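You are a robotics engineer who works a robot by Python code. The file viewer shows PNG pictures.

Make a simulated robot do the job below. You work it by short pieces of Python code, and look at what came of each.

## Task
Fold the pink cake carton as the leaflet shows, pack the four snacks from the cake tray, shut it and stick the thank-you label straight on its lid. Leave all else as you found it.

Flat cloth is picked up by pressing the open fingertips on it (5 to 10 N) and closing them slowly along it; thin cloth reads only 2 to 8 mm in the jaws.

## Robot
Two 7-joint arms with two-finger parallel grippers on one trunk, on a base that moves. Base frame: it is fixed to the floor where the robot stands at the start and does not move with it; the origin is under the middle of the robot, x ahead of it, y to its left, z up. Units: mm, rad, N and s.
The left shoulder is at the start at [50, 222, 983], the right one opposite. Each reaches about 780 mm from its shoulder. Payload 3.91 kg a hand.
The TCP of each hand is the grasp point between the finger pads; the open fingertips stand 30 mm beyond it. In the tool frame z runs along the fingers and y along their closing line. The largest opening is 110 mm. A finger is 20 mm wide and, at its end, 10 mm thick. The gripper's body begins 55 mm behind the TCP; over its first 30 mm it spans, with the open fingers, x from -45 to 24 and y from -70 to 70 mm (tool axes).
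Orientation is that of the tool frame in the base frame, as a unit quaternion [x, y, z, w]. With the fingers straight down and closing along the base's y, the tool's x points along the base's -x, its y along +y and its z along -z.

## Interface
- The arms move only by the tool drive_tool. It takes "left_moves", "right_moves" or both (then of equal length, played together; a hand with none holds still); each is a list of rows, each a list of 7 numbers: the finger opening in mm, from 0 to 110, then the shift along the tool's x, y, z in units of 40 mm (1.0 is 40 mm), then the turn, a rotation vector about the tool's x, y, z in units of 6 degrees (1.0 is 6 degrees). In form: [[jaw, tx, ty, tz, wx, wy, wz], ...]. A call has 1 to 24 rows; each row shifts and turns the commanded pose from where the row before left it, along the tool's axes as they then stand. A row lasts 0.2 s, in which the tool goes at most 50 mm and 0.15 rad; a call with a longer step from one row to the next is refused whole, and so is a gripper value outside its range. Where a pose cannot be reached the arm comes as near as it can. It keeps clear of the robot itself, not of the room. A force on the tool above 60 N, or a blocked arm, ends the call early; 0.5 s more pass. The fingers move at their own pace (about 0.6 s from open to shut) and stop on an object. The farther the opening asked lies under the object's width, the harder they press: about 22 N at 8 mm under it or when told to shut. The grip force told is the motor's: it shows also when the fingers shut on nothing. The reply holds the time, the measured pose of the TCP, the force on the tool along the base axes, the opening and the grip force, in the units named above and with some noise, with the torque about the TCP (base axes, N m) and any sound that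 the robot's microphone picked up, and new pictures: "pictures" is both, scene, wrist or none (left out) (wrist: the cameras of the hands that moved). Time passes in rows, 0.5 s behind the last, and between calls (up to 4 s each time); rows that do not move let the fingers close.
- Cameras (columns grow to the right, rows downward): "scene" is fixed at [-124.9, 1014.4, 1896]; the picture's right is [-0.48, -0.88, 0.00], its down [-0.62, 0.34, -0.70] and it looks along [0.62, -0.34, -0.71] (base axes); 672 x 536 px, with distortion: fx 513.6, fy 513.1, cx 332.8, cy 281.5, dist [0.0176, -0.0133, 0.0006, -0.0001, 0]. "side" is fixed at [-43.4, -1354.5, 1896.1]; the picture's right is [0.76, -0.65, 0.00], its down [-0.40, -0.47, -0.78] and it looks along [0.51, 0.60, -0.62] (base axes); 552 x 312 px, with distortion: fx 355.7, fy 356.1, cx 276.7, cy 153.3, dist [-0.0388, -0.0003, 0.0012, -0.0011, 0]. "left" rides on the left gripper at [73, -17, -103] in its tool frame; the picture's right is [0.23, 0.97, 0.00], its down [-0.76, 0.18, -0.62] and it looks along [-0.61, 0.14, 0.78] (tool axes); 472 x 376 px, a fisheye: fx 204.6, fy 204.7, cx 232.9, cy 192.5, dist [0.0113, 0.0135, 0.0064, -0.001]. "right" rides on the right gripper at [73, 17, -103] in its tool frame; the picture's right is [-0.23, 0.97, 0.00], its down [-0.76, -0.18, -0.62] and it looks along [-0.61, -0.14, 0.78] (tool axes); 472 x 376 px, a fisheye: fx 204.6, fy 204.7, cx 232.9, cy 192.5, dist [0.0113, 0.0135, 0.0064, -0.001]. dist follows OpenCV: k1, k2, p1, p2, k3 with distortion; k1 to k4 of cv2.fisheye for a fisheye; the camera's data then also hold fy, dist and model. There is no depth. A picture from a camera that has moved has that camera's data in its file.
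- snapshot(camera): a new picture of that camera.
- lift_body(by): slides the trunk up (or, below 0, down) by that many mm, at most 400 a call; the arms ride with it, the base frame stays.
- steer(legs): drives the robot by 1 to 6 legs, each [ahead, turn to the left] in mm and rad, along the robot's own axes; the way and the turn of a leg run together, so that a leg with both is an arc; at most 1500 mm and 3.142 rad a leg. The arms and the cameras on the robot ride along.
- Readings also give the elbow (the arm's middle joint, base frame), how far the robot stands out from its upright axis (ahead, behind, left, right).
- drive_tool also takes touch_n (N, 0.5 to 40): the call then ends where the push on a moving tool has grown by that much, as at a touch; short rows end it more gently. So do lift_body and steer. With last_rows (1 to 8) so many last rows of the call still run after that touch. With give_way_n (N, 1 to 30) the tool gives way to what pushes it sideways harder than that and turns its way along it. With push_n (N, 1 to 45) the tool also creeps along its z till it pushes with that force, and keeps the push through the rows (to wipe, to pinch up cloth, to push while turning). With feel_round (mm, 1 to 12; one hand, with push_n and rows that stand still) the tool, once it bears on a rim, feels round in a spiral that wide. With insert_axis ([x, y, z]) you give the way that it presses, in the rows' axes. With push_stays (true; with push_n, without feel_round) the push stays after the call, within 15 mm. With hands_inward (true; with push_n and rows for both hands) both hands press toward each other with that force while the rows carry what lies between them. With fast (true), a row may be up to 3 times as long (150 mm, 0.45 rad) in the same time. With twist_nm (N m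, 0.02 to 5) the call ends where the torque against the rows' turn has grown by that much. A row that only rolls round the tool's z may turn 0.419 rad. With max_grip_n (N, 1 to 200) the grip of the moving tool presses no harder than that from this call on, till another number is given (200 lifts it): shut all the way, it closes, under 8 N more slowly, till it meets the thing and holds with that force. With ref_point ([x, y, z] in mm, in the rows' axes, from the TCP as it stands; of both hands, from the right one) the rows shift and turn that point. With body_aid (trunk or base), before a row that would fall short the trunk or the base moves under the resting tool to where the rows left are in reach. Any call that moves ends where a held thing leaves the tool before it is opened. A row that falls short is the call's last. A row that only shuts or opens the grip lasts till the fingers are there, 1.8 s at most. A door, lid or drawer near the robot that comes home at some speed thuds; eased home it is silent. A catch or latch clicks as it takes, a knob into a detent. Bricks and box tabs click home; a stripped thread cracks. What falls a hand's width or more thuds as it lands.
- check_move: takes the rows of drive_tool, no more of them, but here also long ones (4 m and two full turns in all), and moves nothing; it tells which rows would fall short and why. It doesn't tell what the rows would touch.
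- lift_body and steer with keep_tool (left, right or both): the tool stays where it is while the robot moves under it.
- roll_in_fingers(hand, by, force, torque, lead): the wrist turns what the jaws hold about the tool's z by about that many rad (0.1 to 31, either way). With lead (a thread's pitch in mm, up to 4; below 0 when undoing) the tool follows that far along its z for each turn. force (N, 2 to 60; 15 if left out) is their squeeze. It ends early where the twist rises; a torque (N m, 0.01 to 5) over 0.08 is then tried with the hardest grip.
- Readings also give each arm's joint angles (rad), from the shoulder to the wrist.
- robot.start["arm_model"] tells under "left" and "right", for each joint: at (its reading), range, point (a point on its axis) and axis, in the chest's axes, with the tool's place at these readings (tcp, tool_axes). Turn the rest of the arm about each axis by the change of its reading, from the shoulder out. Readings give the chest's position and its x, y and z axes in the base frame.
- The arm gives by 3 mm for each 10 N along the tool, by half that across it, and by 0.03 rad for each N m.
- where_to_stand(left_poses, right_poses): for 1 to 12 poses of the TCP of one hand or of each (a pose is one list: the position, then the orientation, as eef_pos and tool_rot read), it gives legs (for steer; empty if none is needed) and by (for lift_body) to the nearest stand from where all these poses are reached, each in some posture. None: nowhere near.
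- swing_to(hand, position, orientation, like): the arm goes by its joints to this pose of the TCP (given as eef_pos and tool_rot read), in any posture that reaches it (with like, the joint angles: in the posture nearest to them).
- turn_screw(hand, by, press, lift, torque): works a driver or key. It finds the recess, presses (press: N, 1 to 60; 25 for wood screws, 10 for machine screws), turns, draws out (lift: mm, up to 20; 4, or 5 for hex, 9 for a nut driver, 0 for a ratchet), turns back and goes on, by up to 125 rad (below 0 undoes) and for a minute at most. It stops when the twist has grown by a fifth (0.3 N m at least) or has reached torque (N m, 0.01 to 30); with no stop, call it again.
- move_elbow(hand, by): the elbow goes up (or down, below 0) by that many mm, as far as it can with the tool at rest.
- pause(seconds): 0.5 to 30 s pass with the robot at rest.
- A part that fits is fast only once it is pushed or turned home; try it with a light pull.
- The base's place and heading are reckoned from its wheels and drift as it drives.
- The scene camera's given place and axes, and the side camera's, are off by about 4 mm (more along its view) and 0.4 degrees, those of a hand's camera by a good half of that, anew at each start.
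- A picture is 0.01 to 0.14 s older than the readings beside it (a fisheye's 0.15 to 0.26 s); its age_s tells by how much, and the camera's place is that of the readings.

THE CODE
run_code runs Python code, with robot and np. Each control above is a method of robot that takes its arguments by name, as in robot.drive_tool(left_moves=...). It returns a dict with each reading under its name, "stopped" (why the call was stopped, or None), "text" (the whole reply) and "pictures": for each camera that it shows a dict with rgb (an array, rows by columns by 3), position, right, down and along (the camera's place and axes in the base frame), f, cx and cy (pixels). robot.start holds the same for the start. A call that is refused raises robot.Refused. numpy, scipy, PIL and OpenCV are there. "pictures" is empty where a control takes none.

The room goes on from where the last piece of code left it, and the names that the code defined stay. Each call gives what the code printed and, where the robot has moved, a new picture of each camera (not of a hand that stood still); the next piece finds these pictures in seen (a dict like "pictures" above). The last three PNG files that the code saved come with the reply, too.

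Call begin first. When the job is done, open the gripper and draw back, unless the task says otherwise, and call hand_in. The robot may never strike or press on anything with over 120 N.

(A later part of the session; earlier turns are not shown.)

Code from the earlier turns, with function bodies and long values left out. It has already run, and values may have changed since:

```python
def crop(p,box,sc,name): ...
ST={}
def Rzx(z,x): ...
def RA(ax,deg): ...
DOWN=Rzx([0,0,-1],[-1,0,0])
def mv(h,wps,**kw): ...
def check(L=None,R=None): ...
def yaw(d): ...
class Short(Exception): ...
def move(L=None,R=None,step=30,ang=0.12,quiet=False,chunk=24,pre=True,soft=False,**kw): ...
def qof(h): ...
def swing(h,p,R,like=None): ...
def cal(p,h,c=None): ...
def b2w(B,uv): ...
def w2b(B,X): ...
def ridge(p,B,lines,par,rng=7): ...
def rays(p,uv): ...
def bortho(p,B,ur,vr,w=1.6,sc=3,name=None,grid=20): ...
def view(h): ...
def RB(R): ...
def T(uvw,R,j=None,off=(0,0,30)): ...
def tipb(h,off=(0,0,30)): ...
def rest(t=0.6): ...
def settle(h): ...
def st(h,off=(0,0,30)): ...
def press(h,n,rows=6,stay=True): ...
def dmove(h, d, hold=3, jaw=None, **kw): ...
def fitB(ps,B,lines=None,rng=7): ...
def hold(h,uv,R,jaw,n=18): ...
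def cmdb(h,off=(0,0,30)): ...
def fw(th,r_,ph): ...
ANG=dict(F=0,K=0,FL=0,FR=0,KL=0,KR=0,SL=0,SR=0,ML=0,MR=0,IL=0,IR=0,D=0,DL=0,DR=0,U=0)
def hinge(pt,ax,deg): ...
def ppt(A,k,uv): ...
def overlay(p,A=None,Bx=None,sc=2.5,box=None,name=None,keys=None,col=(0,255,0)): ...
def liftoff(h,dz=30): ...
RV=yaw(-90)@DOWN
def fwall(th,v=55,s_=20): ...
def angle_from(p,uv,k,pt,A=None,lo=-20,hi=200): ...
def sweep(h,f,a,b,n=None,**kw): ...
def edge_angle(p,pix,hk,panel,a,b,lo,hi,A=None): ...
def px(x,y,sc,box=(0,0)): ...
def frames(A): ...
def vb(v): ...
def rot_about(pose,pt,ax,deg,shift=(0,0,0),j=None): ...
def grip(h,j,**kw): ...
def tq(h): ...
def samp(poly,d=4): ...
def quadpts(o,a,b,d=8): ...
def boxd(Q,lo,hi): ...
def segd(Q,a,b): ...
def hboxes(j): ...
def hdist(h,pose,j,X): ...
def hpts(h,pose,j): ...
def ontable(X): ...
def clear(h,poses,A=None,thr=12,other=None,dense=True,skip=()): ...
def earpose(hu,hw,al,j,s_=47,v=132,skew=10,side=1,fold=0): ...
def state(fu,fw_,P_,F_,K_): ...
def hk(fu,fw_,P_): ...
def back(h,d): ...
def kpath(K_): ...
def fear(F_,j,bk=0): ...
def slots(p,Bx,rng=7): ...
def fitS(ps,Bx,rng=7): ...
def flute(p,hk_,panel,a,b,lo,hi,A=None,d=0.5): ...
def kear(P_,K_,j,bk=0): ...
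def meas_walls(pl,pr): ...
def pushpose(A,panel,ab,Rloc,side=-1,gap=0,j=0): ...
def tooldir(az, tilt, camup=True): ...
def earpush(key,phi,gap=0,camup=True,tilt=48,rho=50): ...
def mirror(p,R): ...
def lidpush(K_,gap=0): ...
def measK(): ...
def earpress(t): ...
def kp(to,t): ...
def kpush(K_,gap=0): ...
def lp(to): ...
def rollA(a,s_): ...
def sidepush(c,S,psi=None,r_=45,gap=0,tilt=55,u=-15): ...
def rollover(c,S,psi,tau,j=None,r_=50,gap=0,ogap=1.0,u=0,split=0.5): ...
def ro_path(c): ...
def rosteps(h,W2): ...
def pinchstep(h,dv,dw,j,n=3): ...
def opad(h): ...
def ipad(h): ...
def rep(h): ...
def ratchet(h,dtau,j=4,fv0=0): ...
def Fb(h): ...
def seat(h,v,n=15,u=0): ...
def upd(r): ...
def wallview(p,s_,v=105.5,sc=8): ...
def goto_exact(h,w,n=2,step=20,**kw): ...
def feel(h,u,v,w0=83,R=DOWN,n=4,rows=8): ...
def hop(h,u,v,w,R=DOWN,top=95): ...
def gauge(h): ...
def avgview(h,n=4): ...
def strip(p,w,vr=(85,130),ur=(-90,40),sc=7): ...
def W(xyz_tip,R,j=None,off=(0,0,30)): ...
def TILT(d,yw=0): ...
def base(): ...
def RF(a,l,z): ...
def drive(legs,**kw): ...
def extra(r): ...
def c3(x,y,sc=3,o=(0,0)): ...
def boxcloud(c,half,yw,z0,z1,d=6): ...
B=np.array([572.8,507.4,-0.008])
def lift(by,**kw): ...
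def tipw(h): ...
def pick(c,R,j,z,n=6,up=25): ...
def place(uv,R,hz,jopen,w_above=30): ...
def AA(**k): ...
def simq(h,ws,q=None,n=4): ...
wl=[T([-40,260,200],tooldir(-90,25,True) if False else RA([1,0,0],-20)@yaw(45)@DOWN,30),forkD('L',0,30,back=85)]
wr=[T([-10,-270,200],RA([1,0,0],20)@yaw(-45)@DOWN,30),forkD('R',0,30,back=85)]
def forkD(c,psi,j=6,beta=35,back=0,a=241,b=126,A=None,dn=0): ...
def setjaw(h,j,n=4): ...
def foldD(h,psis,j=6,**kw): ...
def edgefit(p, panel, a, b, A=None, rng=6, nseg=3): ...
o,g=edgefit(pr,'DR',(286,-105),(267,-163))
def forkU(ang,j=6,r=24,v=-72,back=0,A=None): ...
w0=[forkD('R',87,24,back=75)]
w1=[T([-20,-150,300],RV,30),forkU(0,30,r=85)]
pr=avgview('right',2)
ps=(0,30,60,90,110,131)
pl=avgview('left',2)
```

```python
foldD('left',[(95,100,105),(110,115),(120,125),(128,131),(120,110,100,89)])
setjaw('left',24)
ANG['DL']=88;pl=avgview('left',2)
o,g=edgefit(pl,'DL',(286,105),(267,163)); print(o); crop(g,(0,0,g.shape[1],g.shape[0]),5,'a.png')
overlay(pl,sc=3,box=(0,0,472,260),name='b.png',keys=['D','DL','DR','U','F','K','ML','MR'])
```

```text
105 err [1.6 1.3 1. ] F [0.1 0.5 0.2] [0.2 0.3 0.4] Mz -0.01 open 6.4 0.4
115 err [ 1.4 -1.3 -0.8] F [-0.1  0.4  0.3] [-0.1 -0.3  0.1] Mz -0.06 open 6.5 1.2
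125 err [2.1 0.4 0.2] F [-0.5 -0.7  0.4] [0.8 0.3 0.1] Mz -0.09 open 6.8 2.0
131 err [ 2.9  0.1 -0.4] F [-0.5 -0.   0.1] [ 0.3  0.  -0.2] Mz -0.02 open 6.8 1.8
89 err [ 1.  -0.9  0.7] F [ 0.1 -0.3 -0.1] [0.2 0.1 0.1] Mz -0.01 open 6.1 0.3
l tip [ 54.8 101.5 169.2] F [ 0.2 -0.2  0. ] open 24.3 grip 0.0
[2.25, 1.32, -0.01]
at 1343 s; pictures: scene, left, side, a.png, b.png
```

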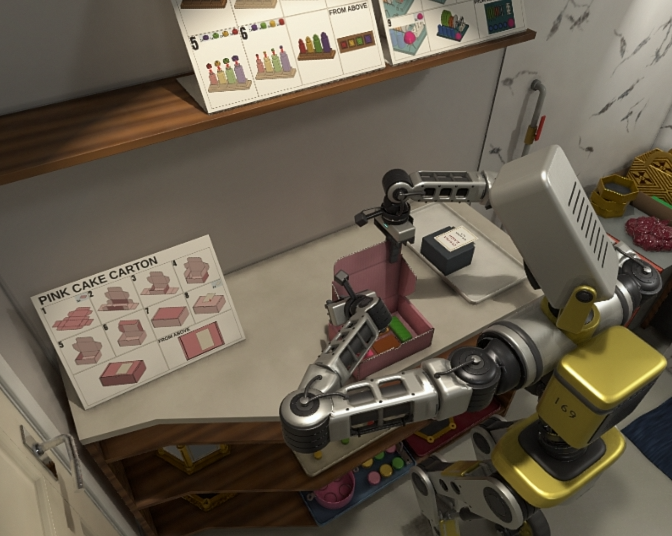

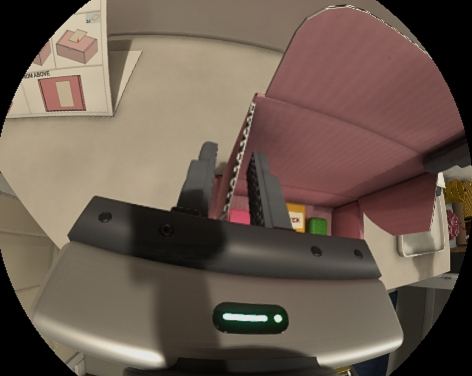

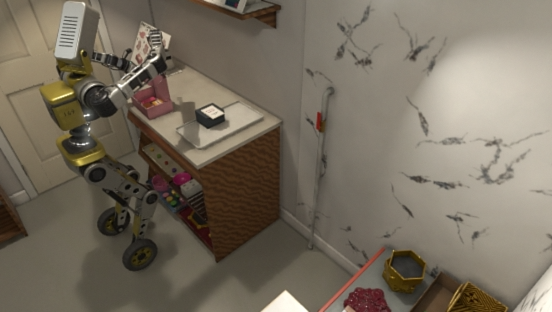

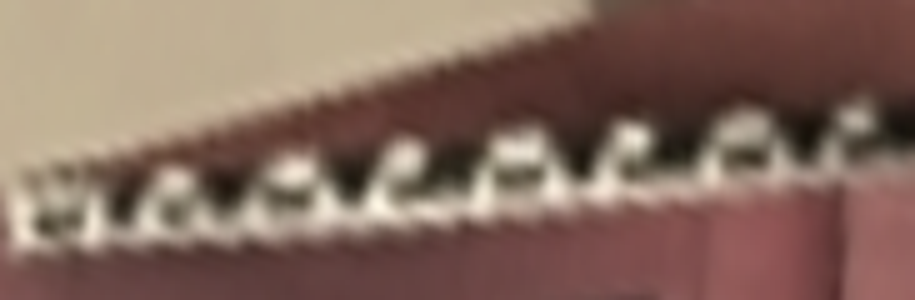

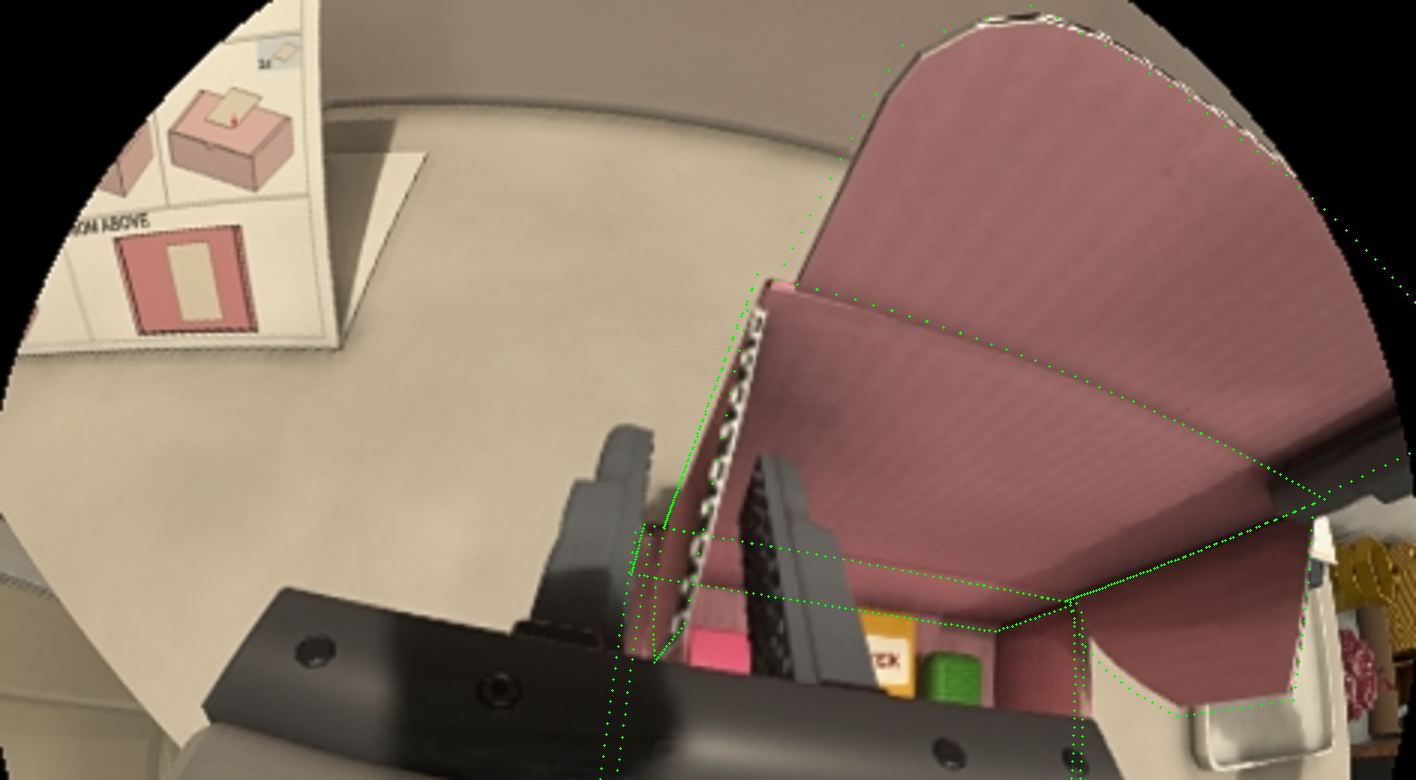

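```python
setjaw('left',6)
foldD('left',[(100,115),(125,130),(134.5,),(120,110,100,90)])
setjaw('left',24)
ANG['DL']=88;pl=avgview('left',2)
o,g=edgefit(pl,'DL',(286,105),(267,163)); print(o); crop(g,(0,0,g.shape[1],g.shape[0]),5,'a.png')
def forkU(ang,j=6,r=24,v=-55,back=0,A=None,sk=0):
    A=dict(A or ANG);A['U']=ang;M=frames(A)['U'][:3,:3];k=np.radians(sk)
    z=M@np.array([-np.cos(k),np.sin(k),0]);x=M@np.array([np.sin(k),np.cos(k),0])
    return T(ppt(A,'U',(292+r,v))-z*back,Rzx(z,x),j)
ps=(0,30,60,90,112)
for sk in (25,35):
    ws=[forkU(p,sk=sk) for p in ps]
    check(None,ws); clear('right',ws,[AA(U=p) for p in ps],thr=25,skip=('U',),other=True)
simq('right',ws)
```

```text
l tip [ 54.8 101.5 169.2] F [ 0.1  0.1 -0.1] open 6.3 grip 0.1
115 err [1.8 0.3 0.6] F [-0.5  0.3 -0.3] [ 0.5 -0.2 -0.2] Mz -0.03 open 6.4 0.2
130 err [0.9 0.6 0.4] F [-0.7  0.6 -0.5] [ 0.2 -0.  -0.3] Mz -0.07 open 6.3 0.8
134.5 err [ 1.3  0.4 -0. ] F [-0.5  0.3 -0.2] [ 1.1 -0.1 -0.2] Mz -0.07 open 6.3 1.4
90 err [1.4 0.3 0. ] F [-0.4 -0.4  0. ] [ 0.1 -0.3 -0. ] Mz -0.03 open 5.7 0.7
l tip [ 55.3 102.2 168.5] F [-0.  -0.1  0.1] open 23.7 grip 0.0
[-3.82, 1.3, 0.61]
right hand would fall short: row 5 (row 5: joint 2, 5 at its end (1 is at the shoulder); short by 16.0 mm and 0.332 rad; another posture of the arm reaches the last pose; with body_aid the robot looks for a place from which the rows are in reach)
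right clear: f+-D 19.6 @4 | f--D 13.7 @4 | f--DR 14.0 @4 | f+-DR 17.3 @4 | body-DR 4.4 @4
right hand would fall short: row 4, 5 (row 4: joint 5 at its end (1 is at the shoulder); short by 20.0 mm and 0.401 rad; another posture of the arm reaches the last pose; with body_aid the robot looks for a place from which the rows are in reach)
right clear: f+-D 18.1 @4 | f--D 12.3 @4 | f--DR 1.9 @4 | body-DR 2.5 @4 | f+-DR 6.6 @4
[ 1.69  0.3  -1.47  1.45 -1.25  1.15 -0.36] e0.000 elbow [ 541.   64. 1178.]
[ 1.75  0.39 -1.58  1.89 -1.9   0.97  0.01] e0.000 elbow [ 533.   38. 1194.]
[ 1.65  0.36 -1.7   2.16 -2.71  1.17  0.28] e0.000 elbow [ 540.   48. 1161.]
[ 2.31 -0.4  -2.57  2.16 -2.86  1.51  1.43] e0.193 elbow [ 451.  254. 1311.]
[ 2.03 -0.4  -2.57  1.99 -2.86  1.9   1.25] e0.397 elbow [ 490.  256. 1246.]
at 1355 s; pictures: scene, side, a.png
```

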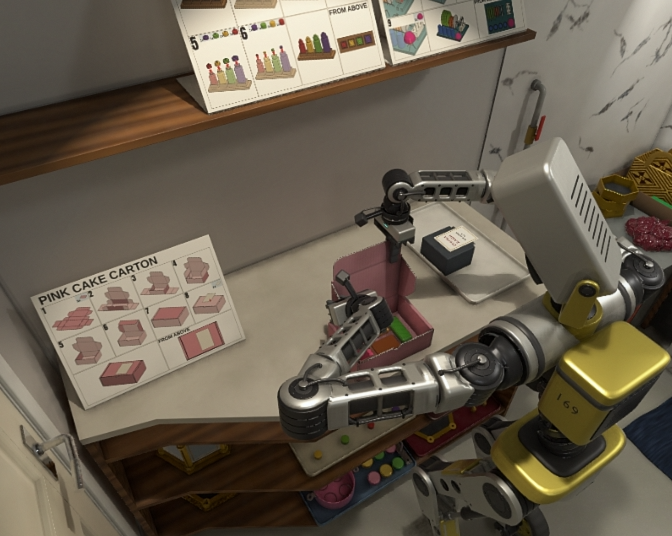

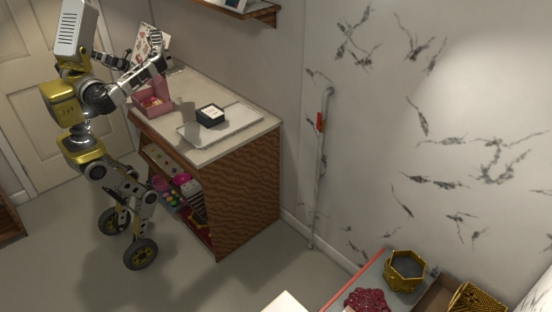

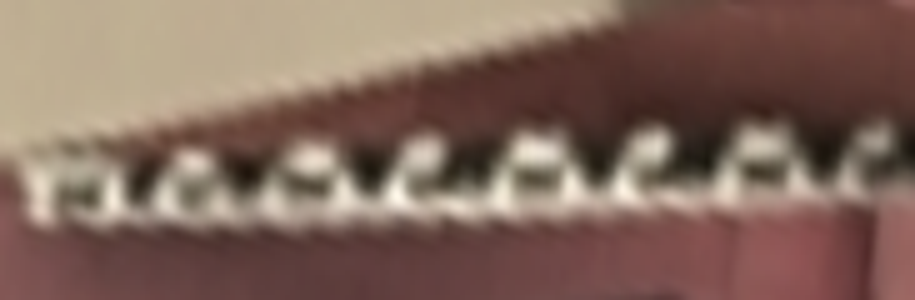

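```python
ANG['DL']=86.6
goto_exact('left',forkD('L',86.6,24,dn=1.0))
setjaw('left',8); setjaw('left',0,6); st('right')
ps=(0,30,60,80,95)
ws=[forkU(p,sk=0,v=-70) for p in ps]
check(None,ws); clear('right',ws,[AA(U=p) for p in ps],thr=25,skip=('U',),other=True)
setjaw('right',16); goto_exact('right',forkU(0,16,v=-70)); setjaw('right',6)
def foldU(psis,**kw):
    h='right'
    for ps in psis:
        r=mv(h,[forkU(p,None,**kw) for p in ps],step=12,ang=0.07,quiet=True,soft=True); rest(0.5)
        if r['stopped']: print(r['stopped'])
        M=np.array(ST[h+'_ft_torque']);w=forkU(ps[-1],**kw)
        print(ps[-1],'err',(tipw(h)-(w[0]+30*w[1][:,2])).round(1),'F',Fb('left'),Fb('right'),'My',M[1],'open',ST[h+'_opening'],ST[h+'_grip_force'])
        if r['stopped'] and 'left the tool' not in r['stopped']: raise Short('stop')
        if max(np.linalg.norm(Fb('left')),np.linalg.norm(Fb('right')))>10: raise Short('force')
foldU([(5,10,15),(20,25,30),(35,40,45),(50,55,60),(65,70,75),(80,85)],v=-70)
```

```text
l tip [ 53.2 103.2 168. ] F [-0.2 -0.1 -0. ] open 7.5 grip 0.1
l tip [ 53.2 102.9 168.1] F [ 0.1 -0.7  0. ] open 2.3 grip 21.6
r tip [ 78.7 -71.2 215.6] F [0.2 0.1 0. ] open 6.7 grip 0.5
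every row is in reach
right clear: f+-D 24.2 @4 | f--D 22.9 @4 | f--DR 23.3 @4 | cam-hand 20.6 @4
r tip [ 78.8 -71.3 215.6] F [-0.3 -0.  -0.2] open 16.3 grip 0.0
r tip [ 80.1 -69.6 242.7] F [-0.1  0.1 -0.1] open 6.7 grip 0.1
15 err [ 0.9  1.5 -0.2] F [ 0.3 -1.3 -0.6] [0.5 1.9 0.6] My 0.05 open 6.5 2.0
30 err [-0.6  0.3  1.6] F [-0.8 -1.5 -0.1] [1.4 1.3 3.4] My 0.12 open 7.1 3.3
45 err [-0.8  0.8  1.4] F [ 0.2 -1.3  0.1] [0.4 1.9 3.7] My 0.08 open 6.9 3.0
stopped in row 5 (right hand): the held thing left the tool; the commanded pose is now the measured one
60 err [1.  0.6 3.1] F [-0.7 -0.8 -0.2] [1.1 0.2 1.2] My 0.07 open 6.9 1.8
75 err [ 0.8  0.1 -0.2] F [-0.6 -0.4  0.2] [0.3 0.  2.9] My 0.05 open 6.1 1.4
85 err [-0.7 -0.4  0.7] F [-0.4 -0.5  0.1] [-0.1  0.5  2.9] My 0.05 open 6.0 1.1
at 1379 s; pictures: scene, right, left, side
```

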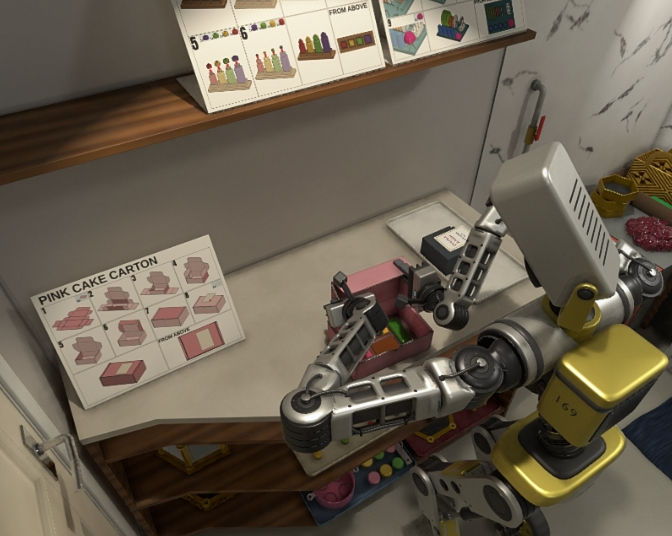

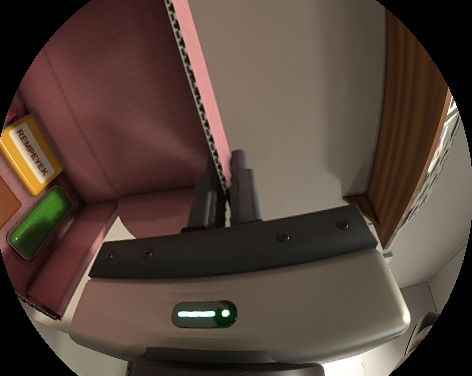

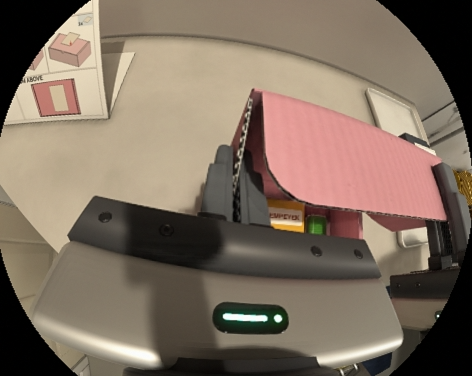

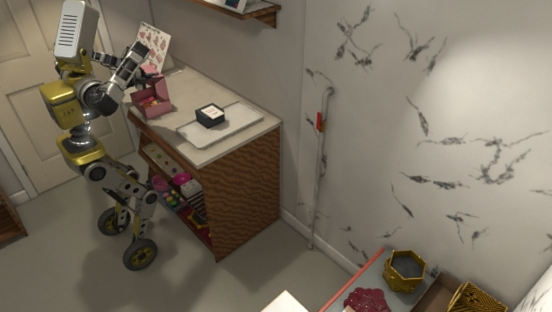

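```python
foldU([(90,95)],v=-70)
pl=avgview('left',2);ANG['U']=90;overlay(pl,sc=3,box=(0,0,472,260),name='a.png',keys=['D','DL','DR','U'])
foldU([(85,75,65)],v=-70)
setjaw('right',28)
mv('right',[forkU(65,28,v=-70,back=70)],quiet=True,step=12)
ANG['U']=63;pl=avgview('left',2);overlay(pl,sc=3,box=(0,0,472,260),name='b.png',keys=['D','DL','DR','U'])
print(flute(pl,'U','U',(358,-70),(358,70),45,85))
```

```text
95 err [-0.2 -0.5 -0.2] F [ 0.4 -0.7 -0.5] [-0.8  1.3  2.4] My 0.06 open 5.9 1.2
65 err [-0.6 -0.4 -0.5] F [ 0.1 -0.2 -0.5] [ 0.3 -0.  -0.1] My 0.0 open 5.6 0.0
r tip [ 56.8 -70.4 229.1] F [0.  0.2 0.1] open 27.7 grip 0.1
(66.2, 32.3, 7.4)
at 1387 s; pictures: scene, right, side, a.png, b.png
```

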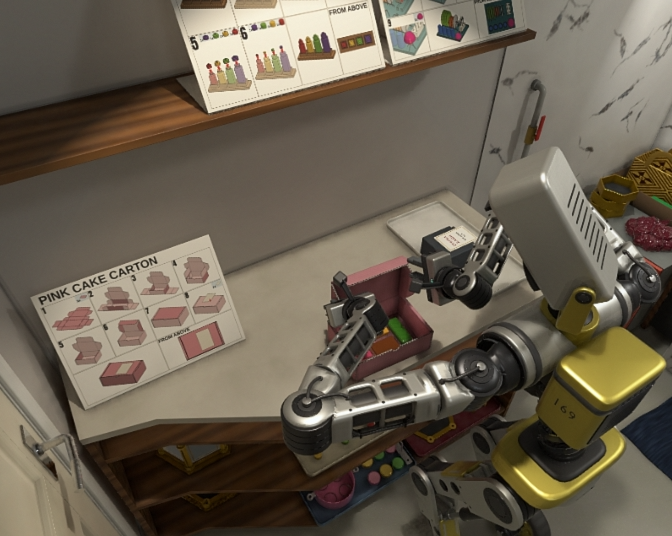

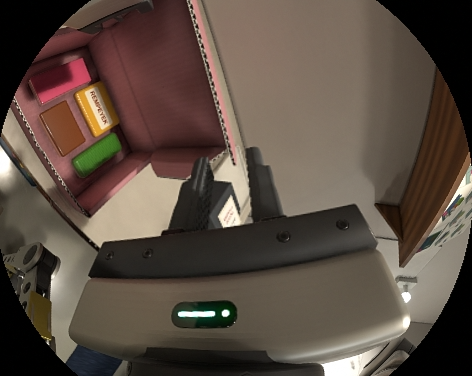

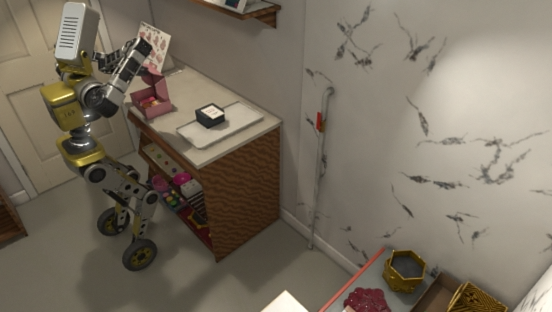

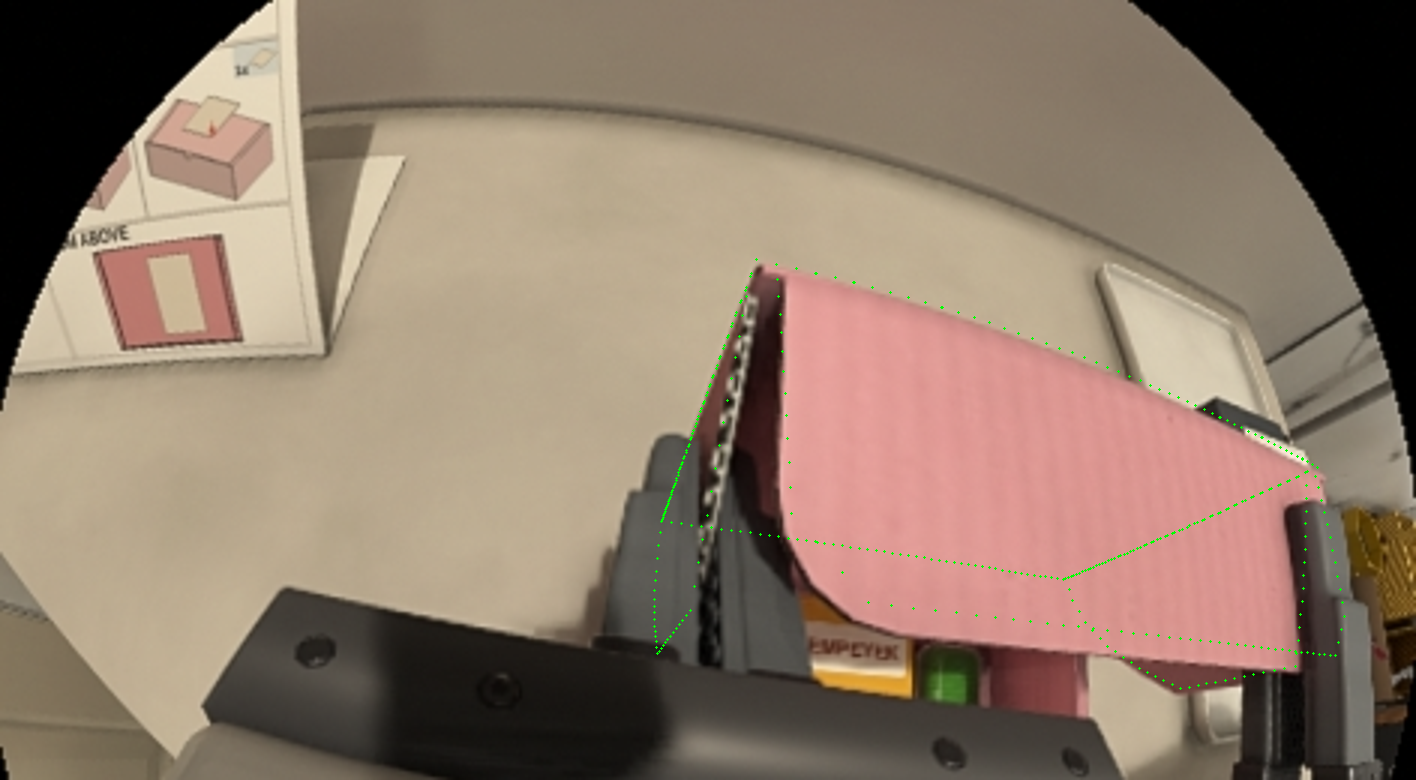

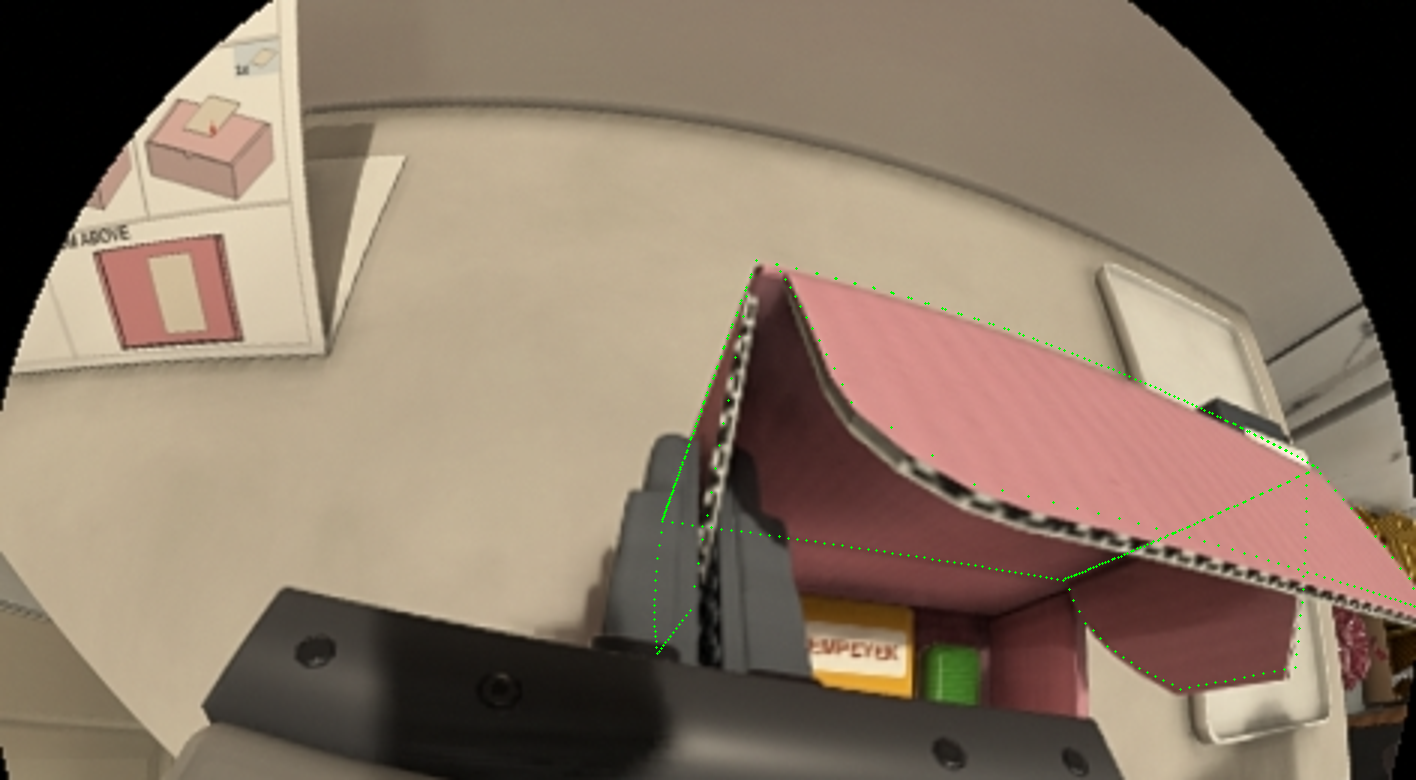

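```python
ANG['U']=66
setjaw('left',12)
mv('left',[forkD('L',86.6,12,dn=1.0,back=75)],quiet=True,step=12)
wl=[T([-50,140,200],DOWN,30),T([-45,135,110],DOWN,30)]
wr=[T([-50,-110,250],TILT(30,-60),30),T([-45,-135,110],DOWN,30)]
clear('left',wl,thr=20);clear('right',wr,thr=20);check(wl,wr)
move(L=wl,R=wr,quiet=True)
pl=avgview('left',3);pr=avgview('right',3)
bortho(pl,B,(-100,90),(-130,130),w=75,sc=5,name='a.png',grid=10);bortho(pr,B,(-100,90),(-130,130),w=75,sc=5,name='b.png',grid=10)
```

```text
l tip [ 51.7 102.9 168. ] F [-0.   0.1 -0.2] open 12.4 grip 0.0
Traceback (most recent call last):
  File "code145", line 3, in <module>
    mv('left',[forkD('L',86.6,12,dn=1.0,back=75)],quiet=True,step=12)
    ~~^^^^^^^^^^^^^^^^^^^^^^^^^^^^^^^^^^^^^^^^^^^^^^^^^^^^^^^^^^^^^^^
  File "code6", line 75, in mv
    def mv(h,wps,**kw): return move(**{h[0].upper():wps},**kw)
                               ~~~~^^^^^^^^^^^^^^^^^^^^^^^^^^^
  File "code12", line 17, in move
    if 'every row is in reach' not in c: raise Short('precheck: '+c)
                                         ^^^^^^^^^^^^^^^^^^^^^^^^^^^
Short: precheck: left hand would fall short: row 3, 4, 5, 6, 7 (row 3: joint 4 at its end (1 is at the shoulder); short by 7.0 mm and 0.0 rad; the last pose is in reach with the trunk moved by -150.0 mm; with body_aid the robot looks for a place from which the rows are in reach)
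at 1388 s; pictures: scene, left, side
```

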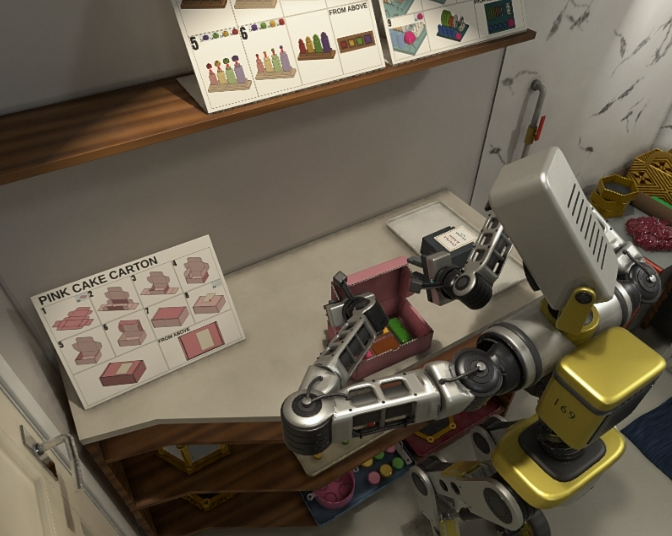

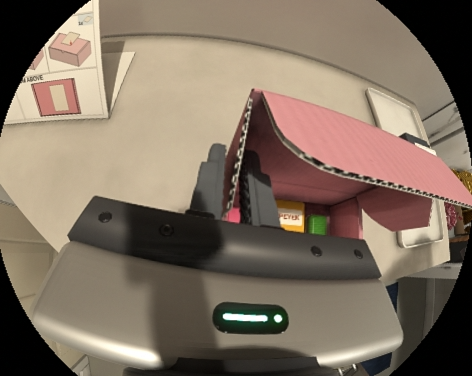

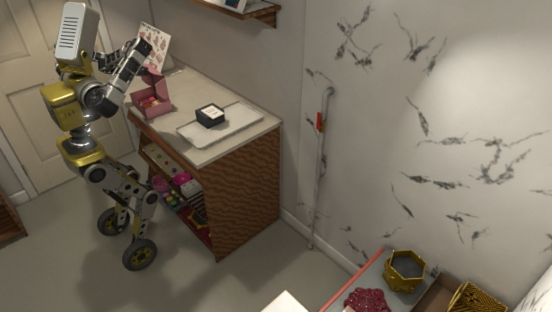

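```python
w=[forkD('L',86.6,44,dn=1.0),forkD('L',64,44,dn=13),forkD('L',64,44,dn=13,back=65)]
wl=[T([-40,150,210],TILT(25,-25),30),T([-45,135,110],DOWN,30)]
clear('left',w+wl,thr=20,other=True);check(w+wl,None)
setjaw('left',44); mv('left',w[1:],quiet=True,step=10,ang=0.06)
wr=[T([-50,-110,250],TILT(30,-60),30),T([-45,-135,110],DOWN,30)]
clear('right',wr,thr=20);check(wl,wr)
move(L=wl,R=wr,quiet=True)
pl=avgview('left',3);pr=avgview('right',3)
bortho(pl,B,(-100,90),(-130,130),w=75,sc=5,name='a.png',grid=10);bortho(pr,B,(-100,90),(-130,130),w=75,sc=5,name='b.png',grid=10)
```

```text
left clear: f+-D 19.8 @0 | f+-DL 10.4 @1 | f--DL 15.4 @1
every row is in reach
l tip [ 51.7 102.9 168. ] F [ 0.2 -0.   0.2] open 44.4 grip 0.2
right clear: ok
every row is in reach
at 1402 s; pictures: scene, right, left, side, a.png, b.png
```

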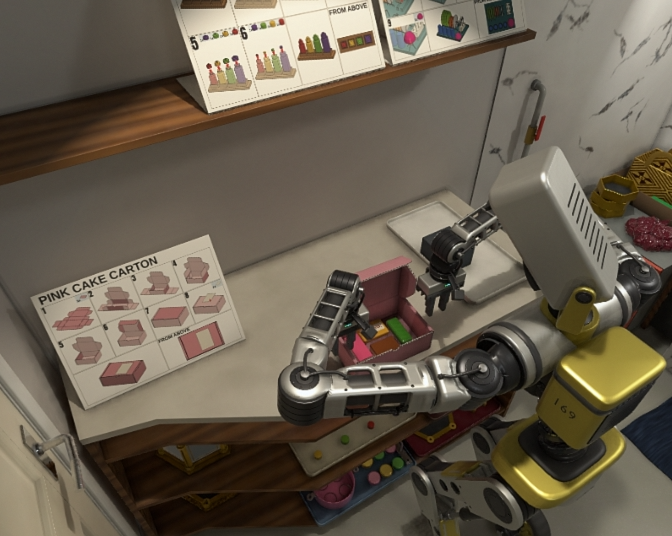

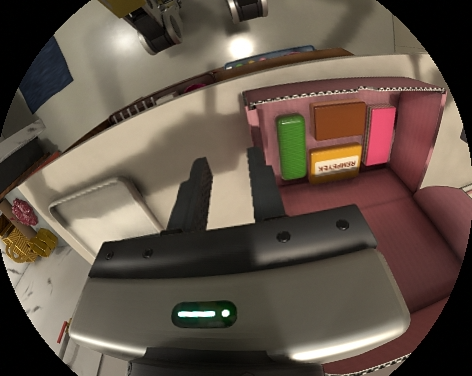

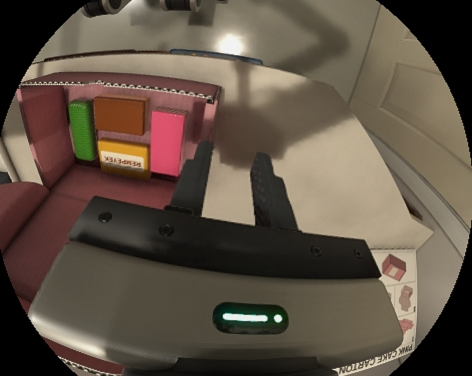

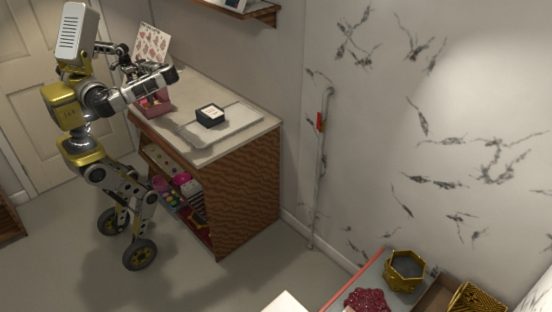

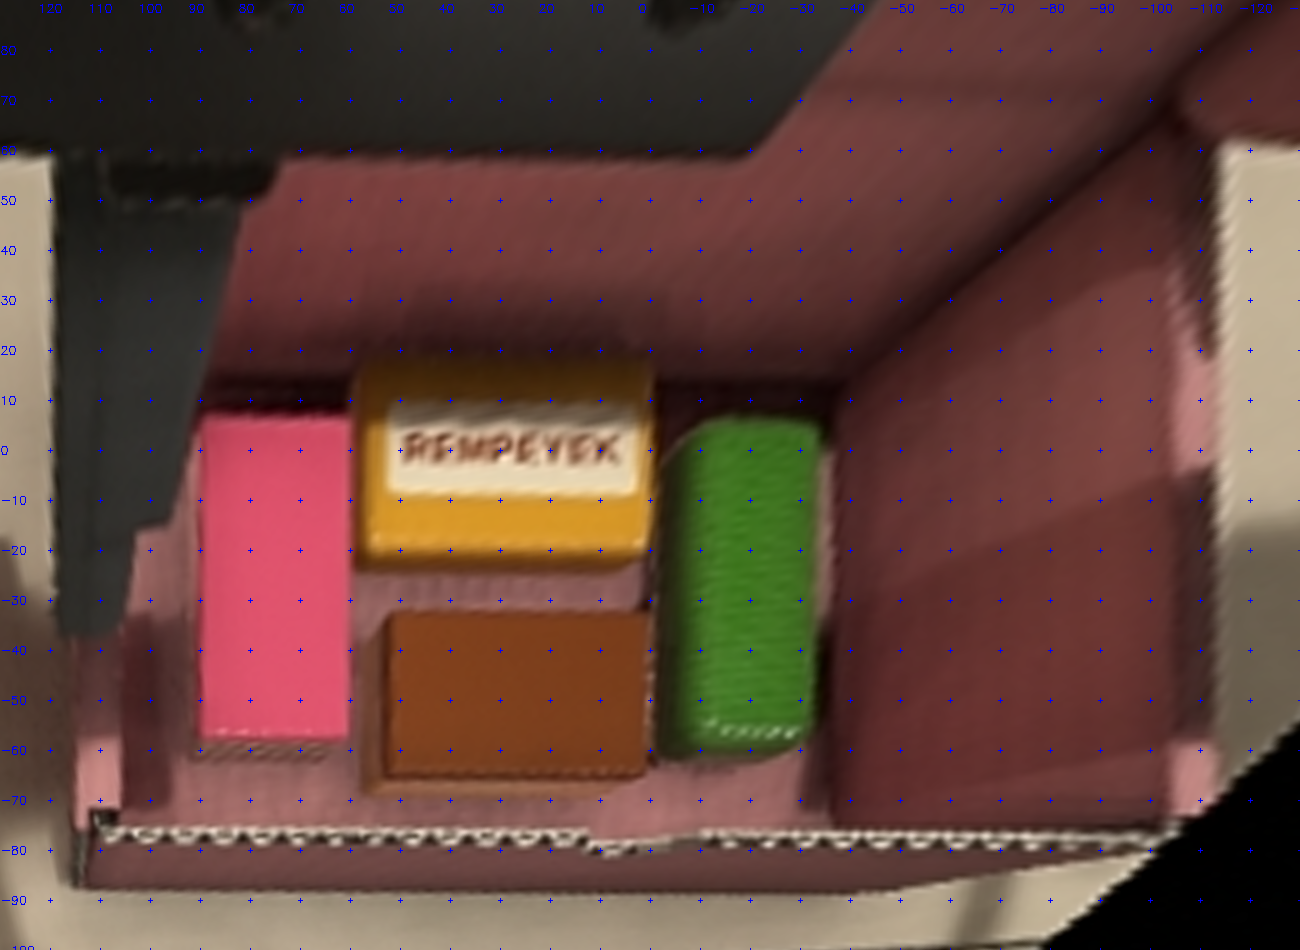

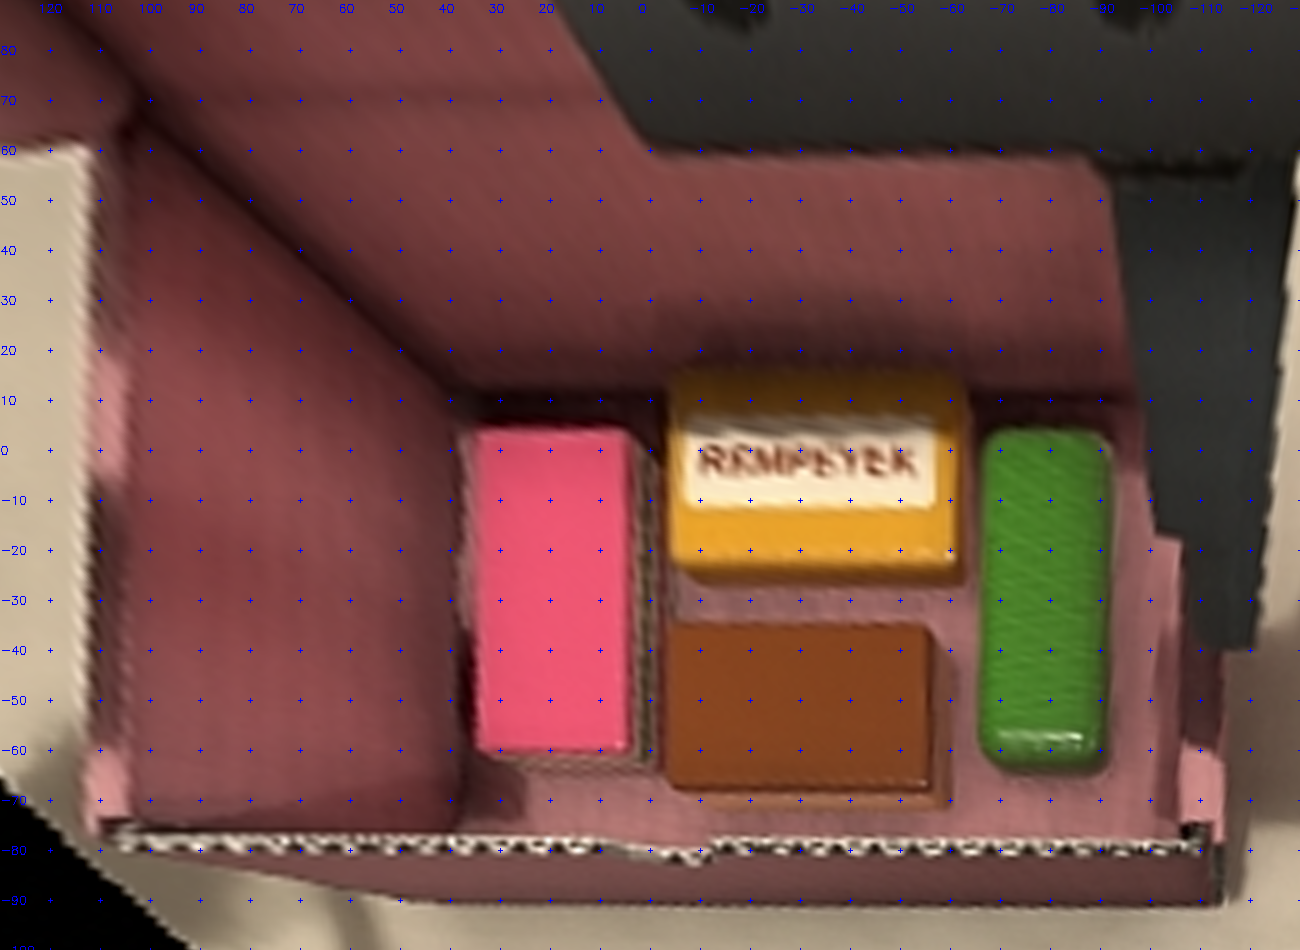

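```python
B=np.array([572.1,507.4,-0.012]); ANG['F']=87.3
TH=1.4
def Aof(th,U): return AA(D=180-ANG['K']-th,U=U)
def onlid(A,a,v): return ppt(A,'D',(292-a,v))-frames(A)['D'][:3,2]*TH
def ontuck(A,r,v): return ppt(A,'U',(292+r,v))-frames(A)['U'][:3,2]*TH
def push1(th,a=24,j=100,pitch=0,v=0,gap=0):
    A=Aof(th,ANG['U']);P_=onlid(A,a,v)-frames(A)['D'][:3,2]*gap
    return T(P_,RA([0,1,0],-pitch)@RV,j,off=(0,j/2,30))
def strad(th,U,r,j=62,v=0):
    A=Aof(th,U);Q=ontuck(A,r,v)
    aa=np.arange(5,110,0.1);d=np.array([np.linalg.norm(onlid(A,0,v)+(onlid(A,100,v)-onlid(A,0,v))*a/100-Q) for a in aa]);i0=d.argmin();a=aa[i0+np.abs(d[i0:]-j).argmin()]
    P_=onlid(A,a,v);y=(P_-Q)/np.linalg.norm(P_-Q);x=np.array([0,1.,0]);z=np.cross(x,y)
    return T((P_+Q)/2,np.c_[x,y,z],j),a,np.degrees(np.arctan2(y[2],y[0]))
print(RV)
seq2=[(35,66,48),(35,75,46.5),(35,85,45),(34,95,43),(32,103,41),(28,103,39.5),(24,103,38),(20,103,36)]
for s in seq2: w,a,pt=strad(*s); print(s,round(a,1),round(pt,1),ppt(Aof(s[0],s[1]),'U',(358,0)).round(1))
RLH=tooldir(-90,84)
wlh=T([-5,110,75.5],RLH,70,off=(-10,0,30))
wl=[T([-20,190,130],tooldir(-90,40),70),T([-5,125,95],RLH,70,off=(-10,0,30)),wlh]
clear('left',wl,thr=20);check(wl,None);simq('left',wl)
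p1s=[(91.3,0),(80,0),(70,2),(60,4),(50,6),(42,8),(35,10)]
wr=[T([-40,-120,270],yaw(-45)@DOWN,100),T([35,0,270],RV,100),push1(91.3,gap=4)]
clear('right',wr,thr=20)
ws=[push1(t,pitch=p) for t,p in p1s]+[strad(*s)[0] for s in seq2]
clear('right',ws,[Aof(t,66) for t,p in p1s]+[Aof(s[0],s[1]) for s in seq2],thr=20,other=wlh)
check(None,wr+ws)
```

```text
[[-0.  1.  0.]
 [ 1.  0.  0.]
 [ 0.  0. -1.]]
(35, 66, 48) 22.2 11.1 [-99.7   0.  123.2]
(35, 75, 46.5) 28.2 12.9 [-93.7   0.  114.7]
(35, 85, 45) 36.1 13.1 [-85.5   0.  106.6]
(34, 95, 43) 45.7 11.7 [-76.6   0.   97.3]
(32, 103, 41) 53.8 10.2 [-68.8   0.   88.4]
(28, 103, 39.5) 54.7 12.4 [-69.5   0.   78.3]
(24, 103, 38) 55.6 14.7 [-69.4   0.   68.2]
(20, 103, 36) 56.6 16.4 [-68.6   0.   58.1]
left clear: body-DL 12.4 @0 | f--DL 4.0 @2 | f+-FL 3.6 @2 | f+-SL 0.8 @2 | f--SL 0.8 @2 | f+-ML 0.8 @2 | f--ML 0.8 @2 | f+-IL 3.0 @2 | f--IL 3.0 @2 | f--KL 4.4 @2
every row is in reach
[ 1.47  1.41 -1.55  1.59 -0.89  1.45 -1.54] e0.000 elbow [ 268.  852. 1120.]
[ 0.93  1.18 -1.35  1.26 -0.21  1.53 -2.  ] e0.000 elbow [ 310.  832. 1051.]
[ 0.77  1.13 -1.17  1.26 -0.29  1.5  -1.98] e0.000 elbow [ 309.  826. 1029.]
right clear: f+-U 4.9 @2 | f+-D 4.9 @2
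right clear: f+-D 0.9 @0 | f+-U 0.9 @0 | f--U 1.4 @7 | f--D 15.6 @14 | f--F 11.8 @14
right hand would fall short: row 8, 9, 10, 11, 12, 13, 14, 15, 16, 17, 18 (row 8: the arm would meet the other arm; short by 22.0 mm and 0.035 rad; another posture of the arm reaches the last pose; with body_aid the robot looks for a place from which the rows are in reach)
at 1402 s; pictures: scene, side
```

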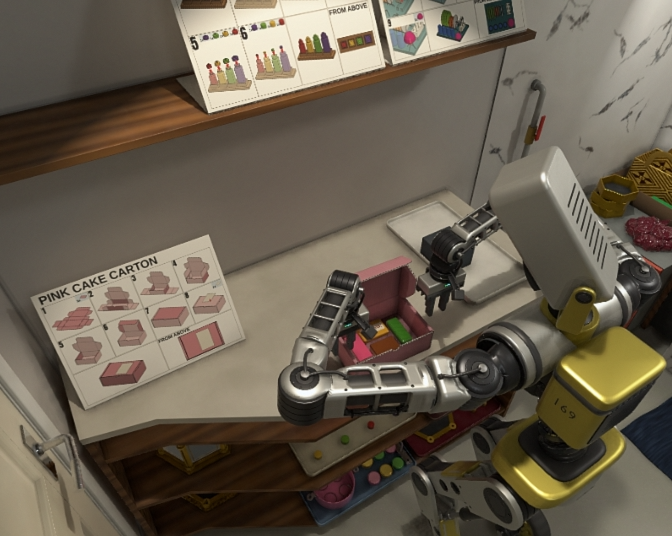

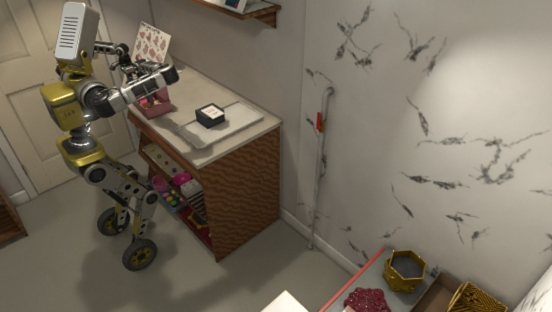

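```python
wl=[T([-45,180,110],DOWN,70),T([-25,180,120],tooldir(-90,45),70),T([-5,130,95],RLH,70,off=(-10,0,30)),T([-5,110,80],RLH,70,off=(-10,0,30))]
clear('left',wl,thr=20,other=True);check(wl,None)
mv('left',wl,quiet=True,step=20); goto_exact('left',wl[-1]); print(tipb('left',(-10,35,30)),tipb('left',(-10,-35,30)),qof('left').round(2).tolist(),ST['left_elbow'])
pl=avgview('left',2);overlay(pl,sc=3,box=(0,0,472,260),name='a.png',keys=['D','DL','DR','U','F','ML','MR'])
check(None,wr+ws)
```

```text
left clear: f+-SL 5.3 @3 | f--SL 5.3 @3 | f+-ML 5.1 @3 | f--ML 5.1 @3 | f--DL 3.6 @3 | f--KL 8.9 @3 | f+-FL 8.1 @3 | f+-IL 5.8 @3 | f--IL 5.8 @3
every row is in reach
[-39.8 110.3  80.7] [ 30.2 110.2  80.6] [1.25, 1.14, -1.87, 1.26, -0.0, 1.48, -2.17] [334.1, 825.1, 1075.3]
every row is in reach
at 1411 s; pictures: scene, left, side, a.png
```

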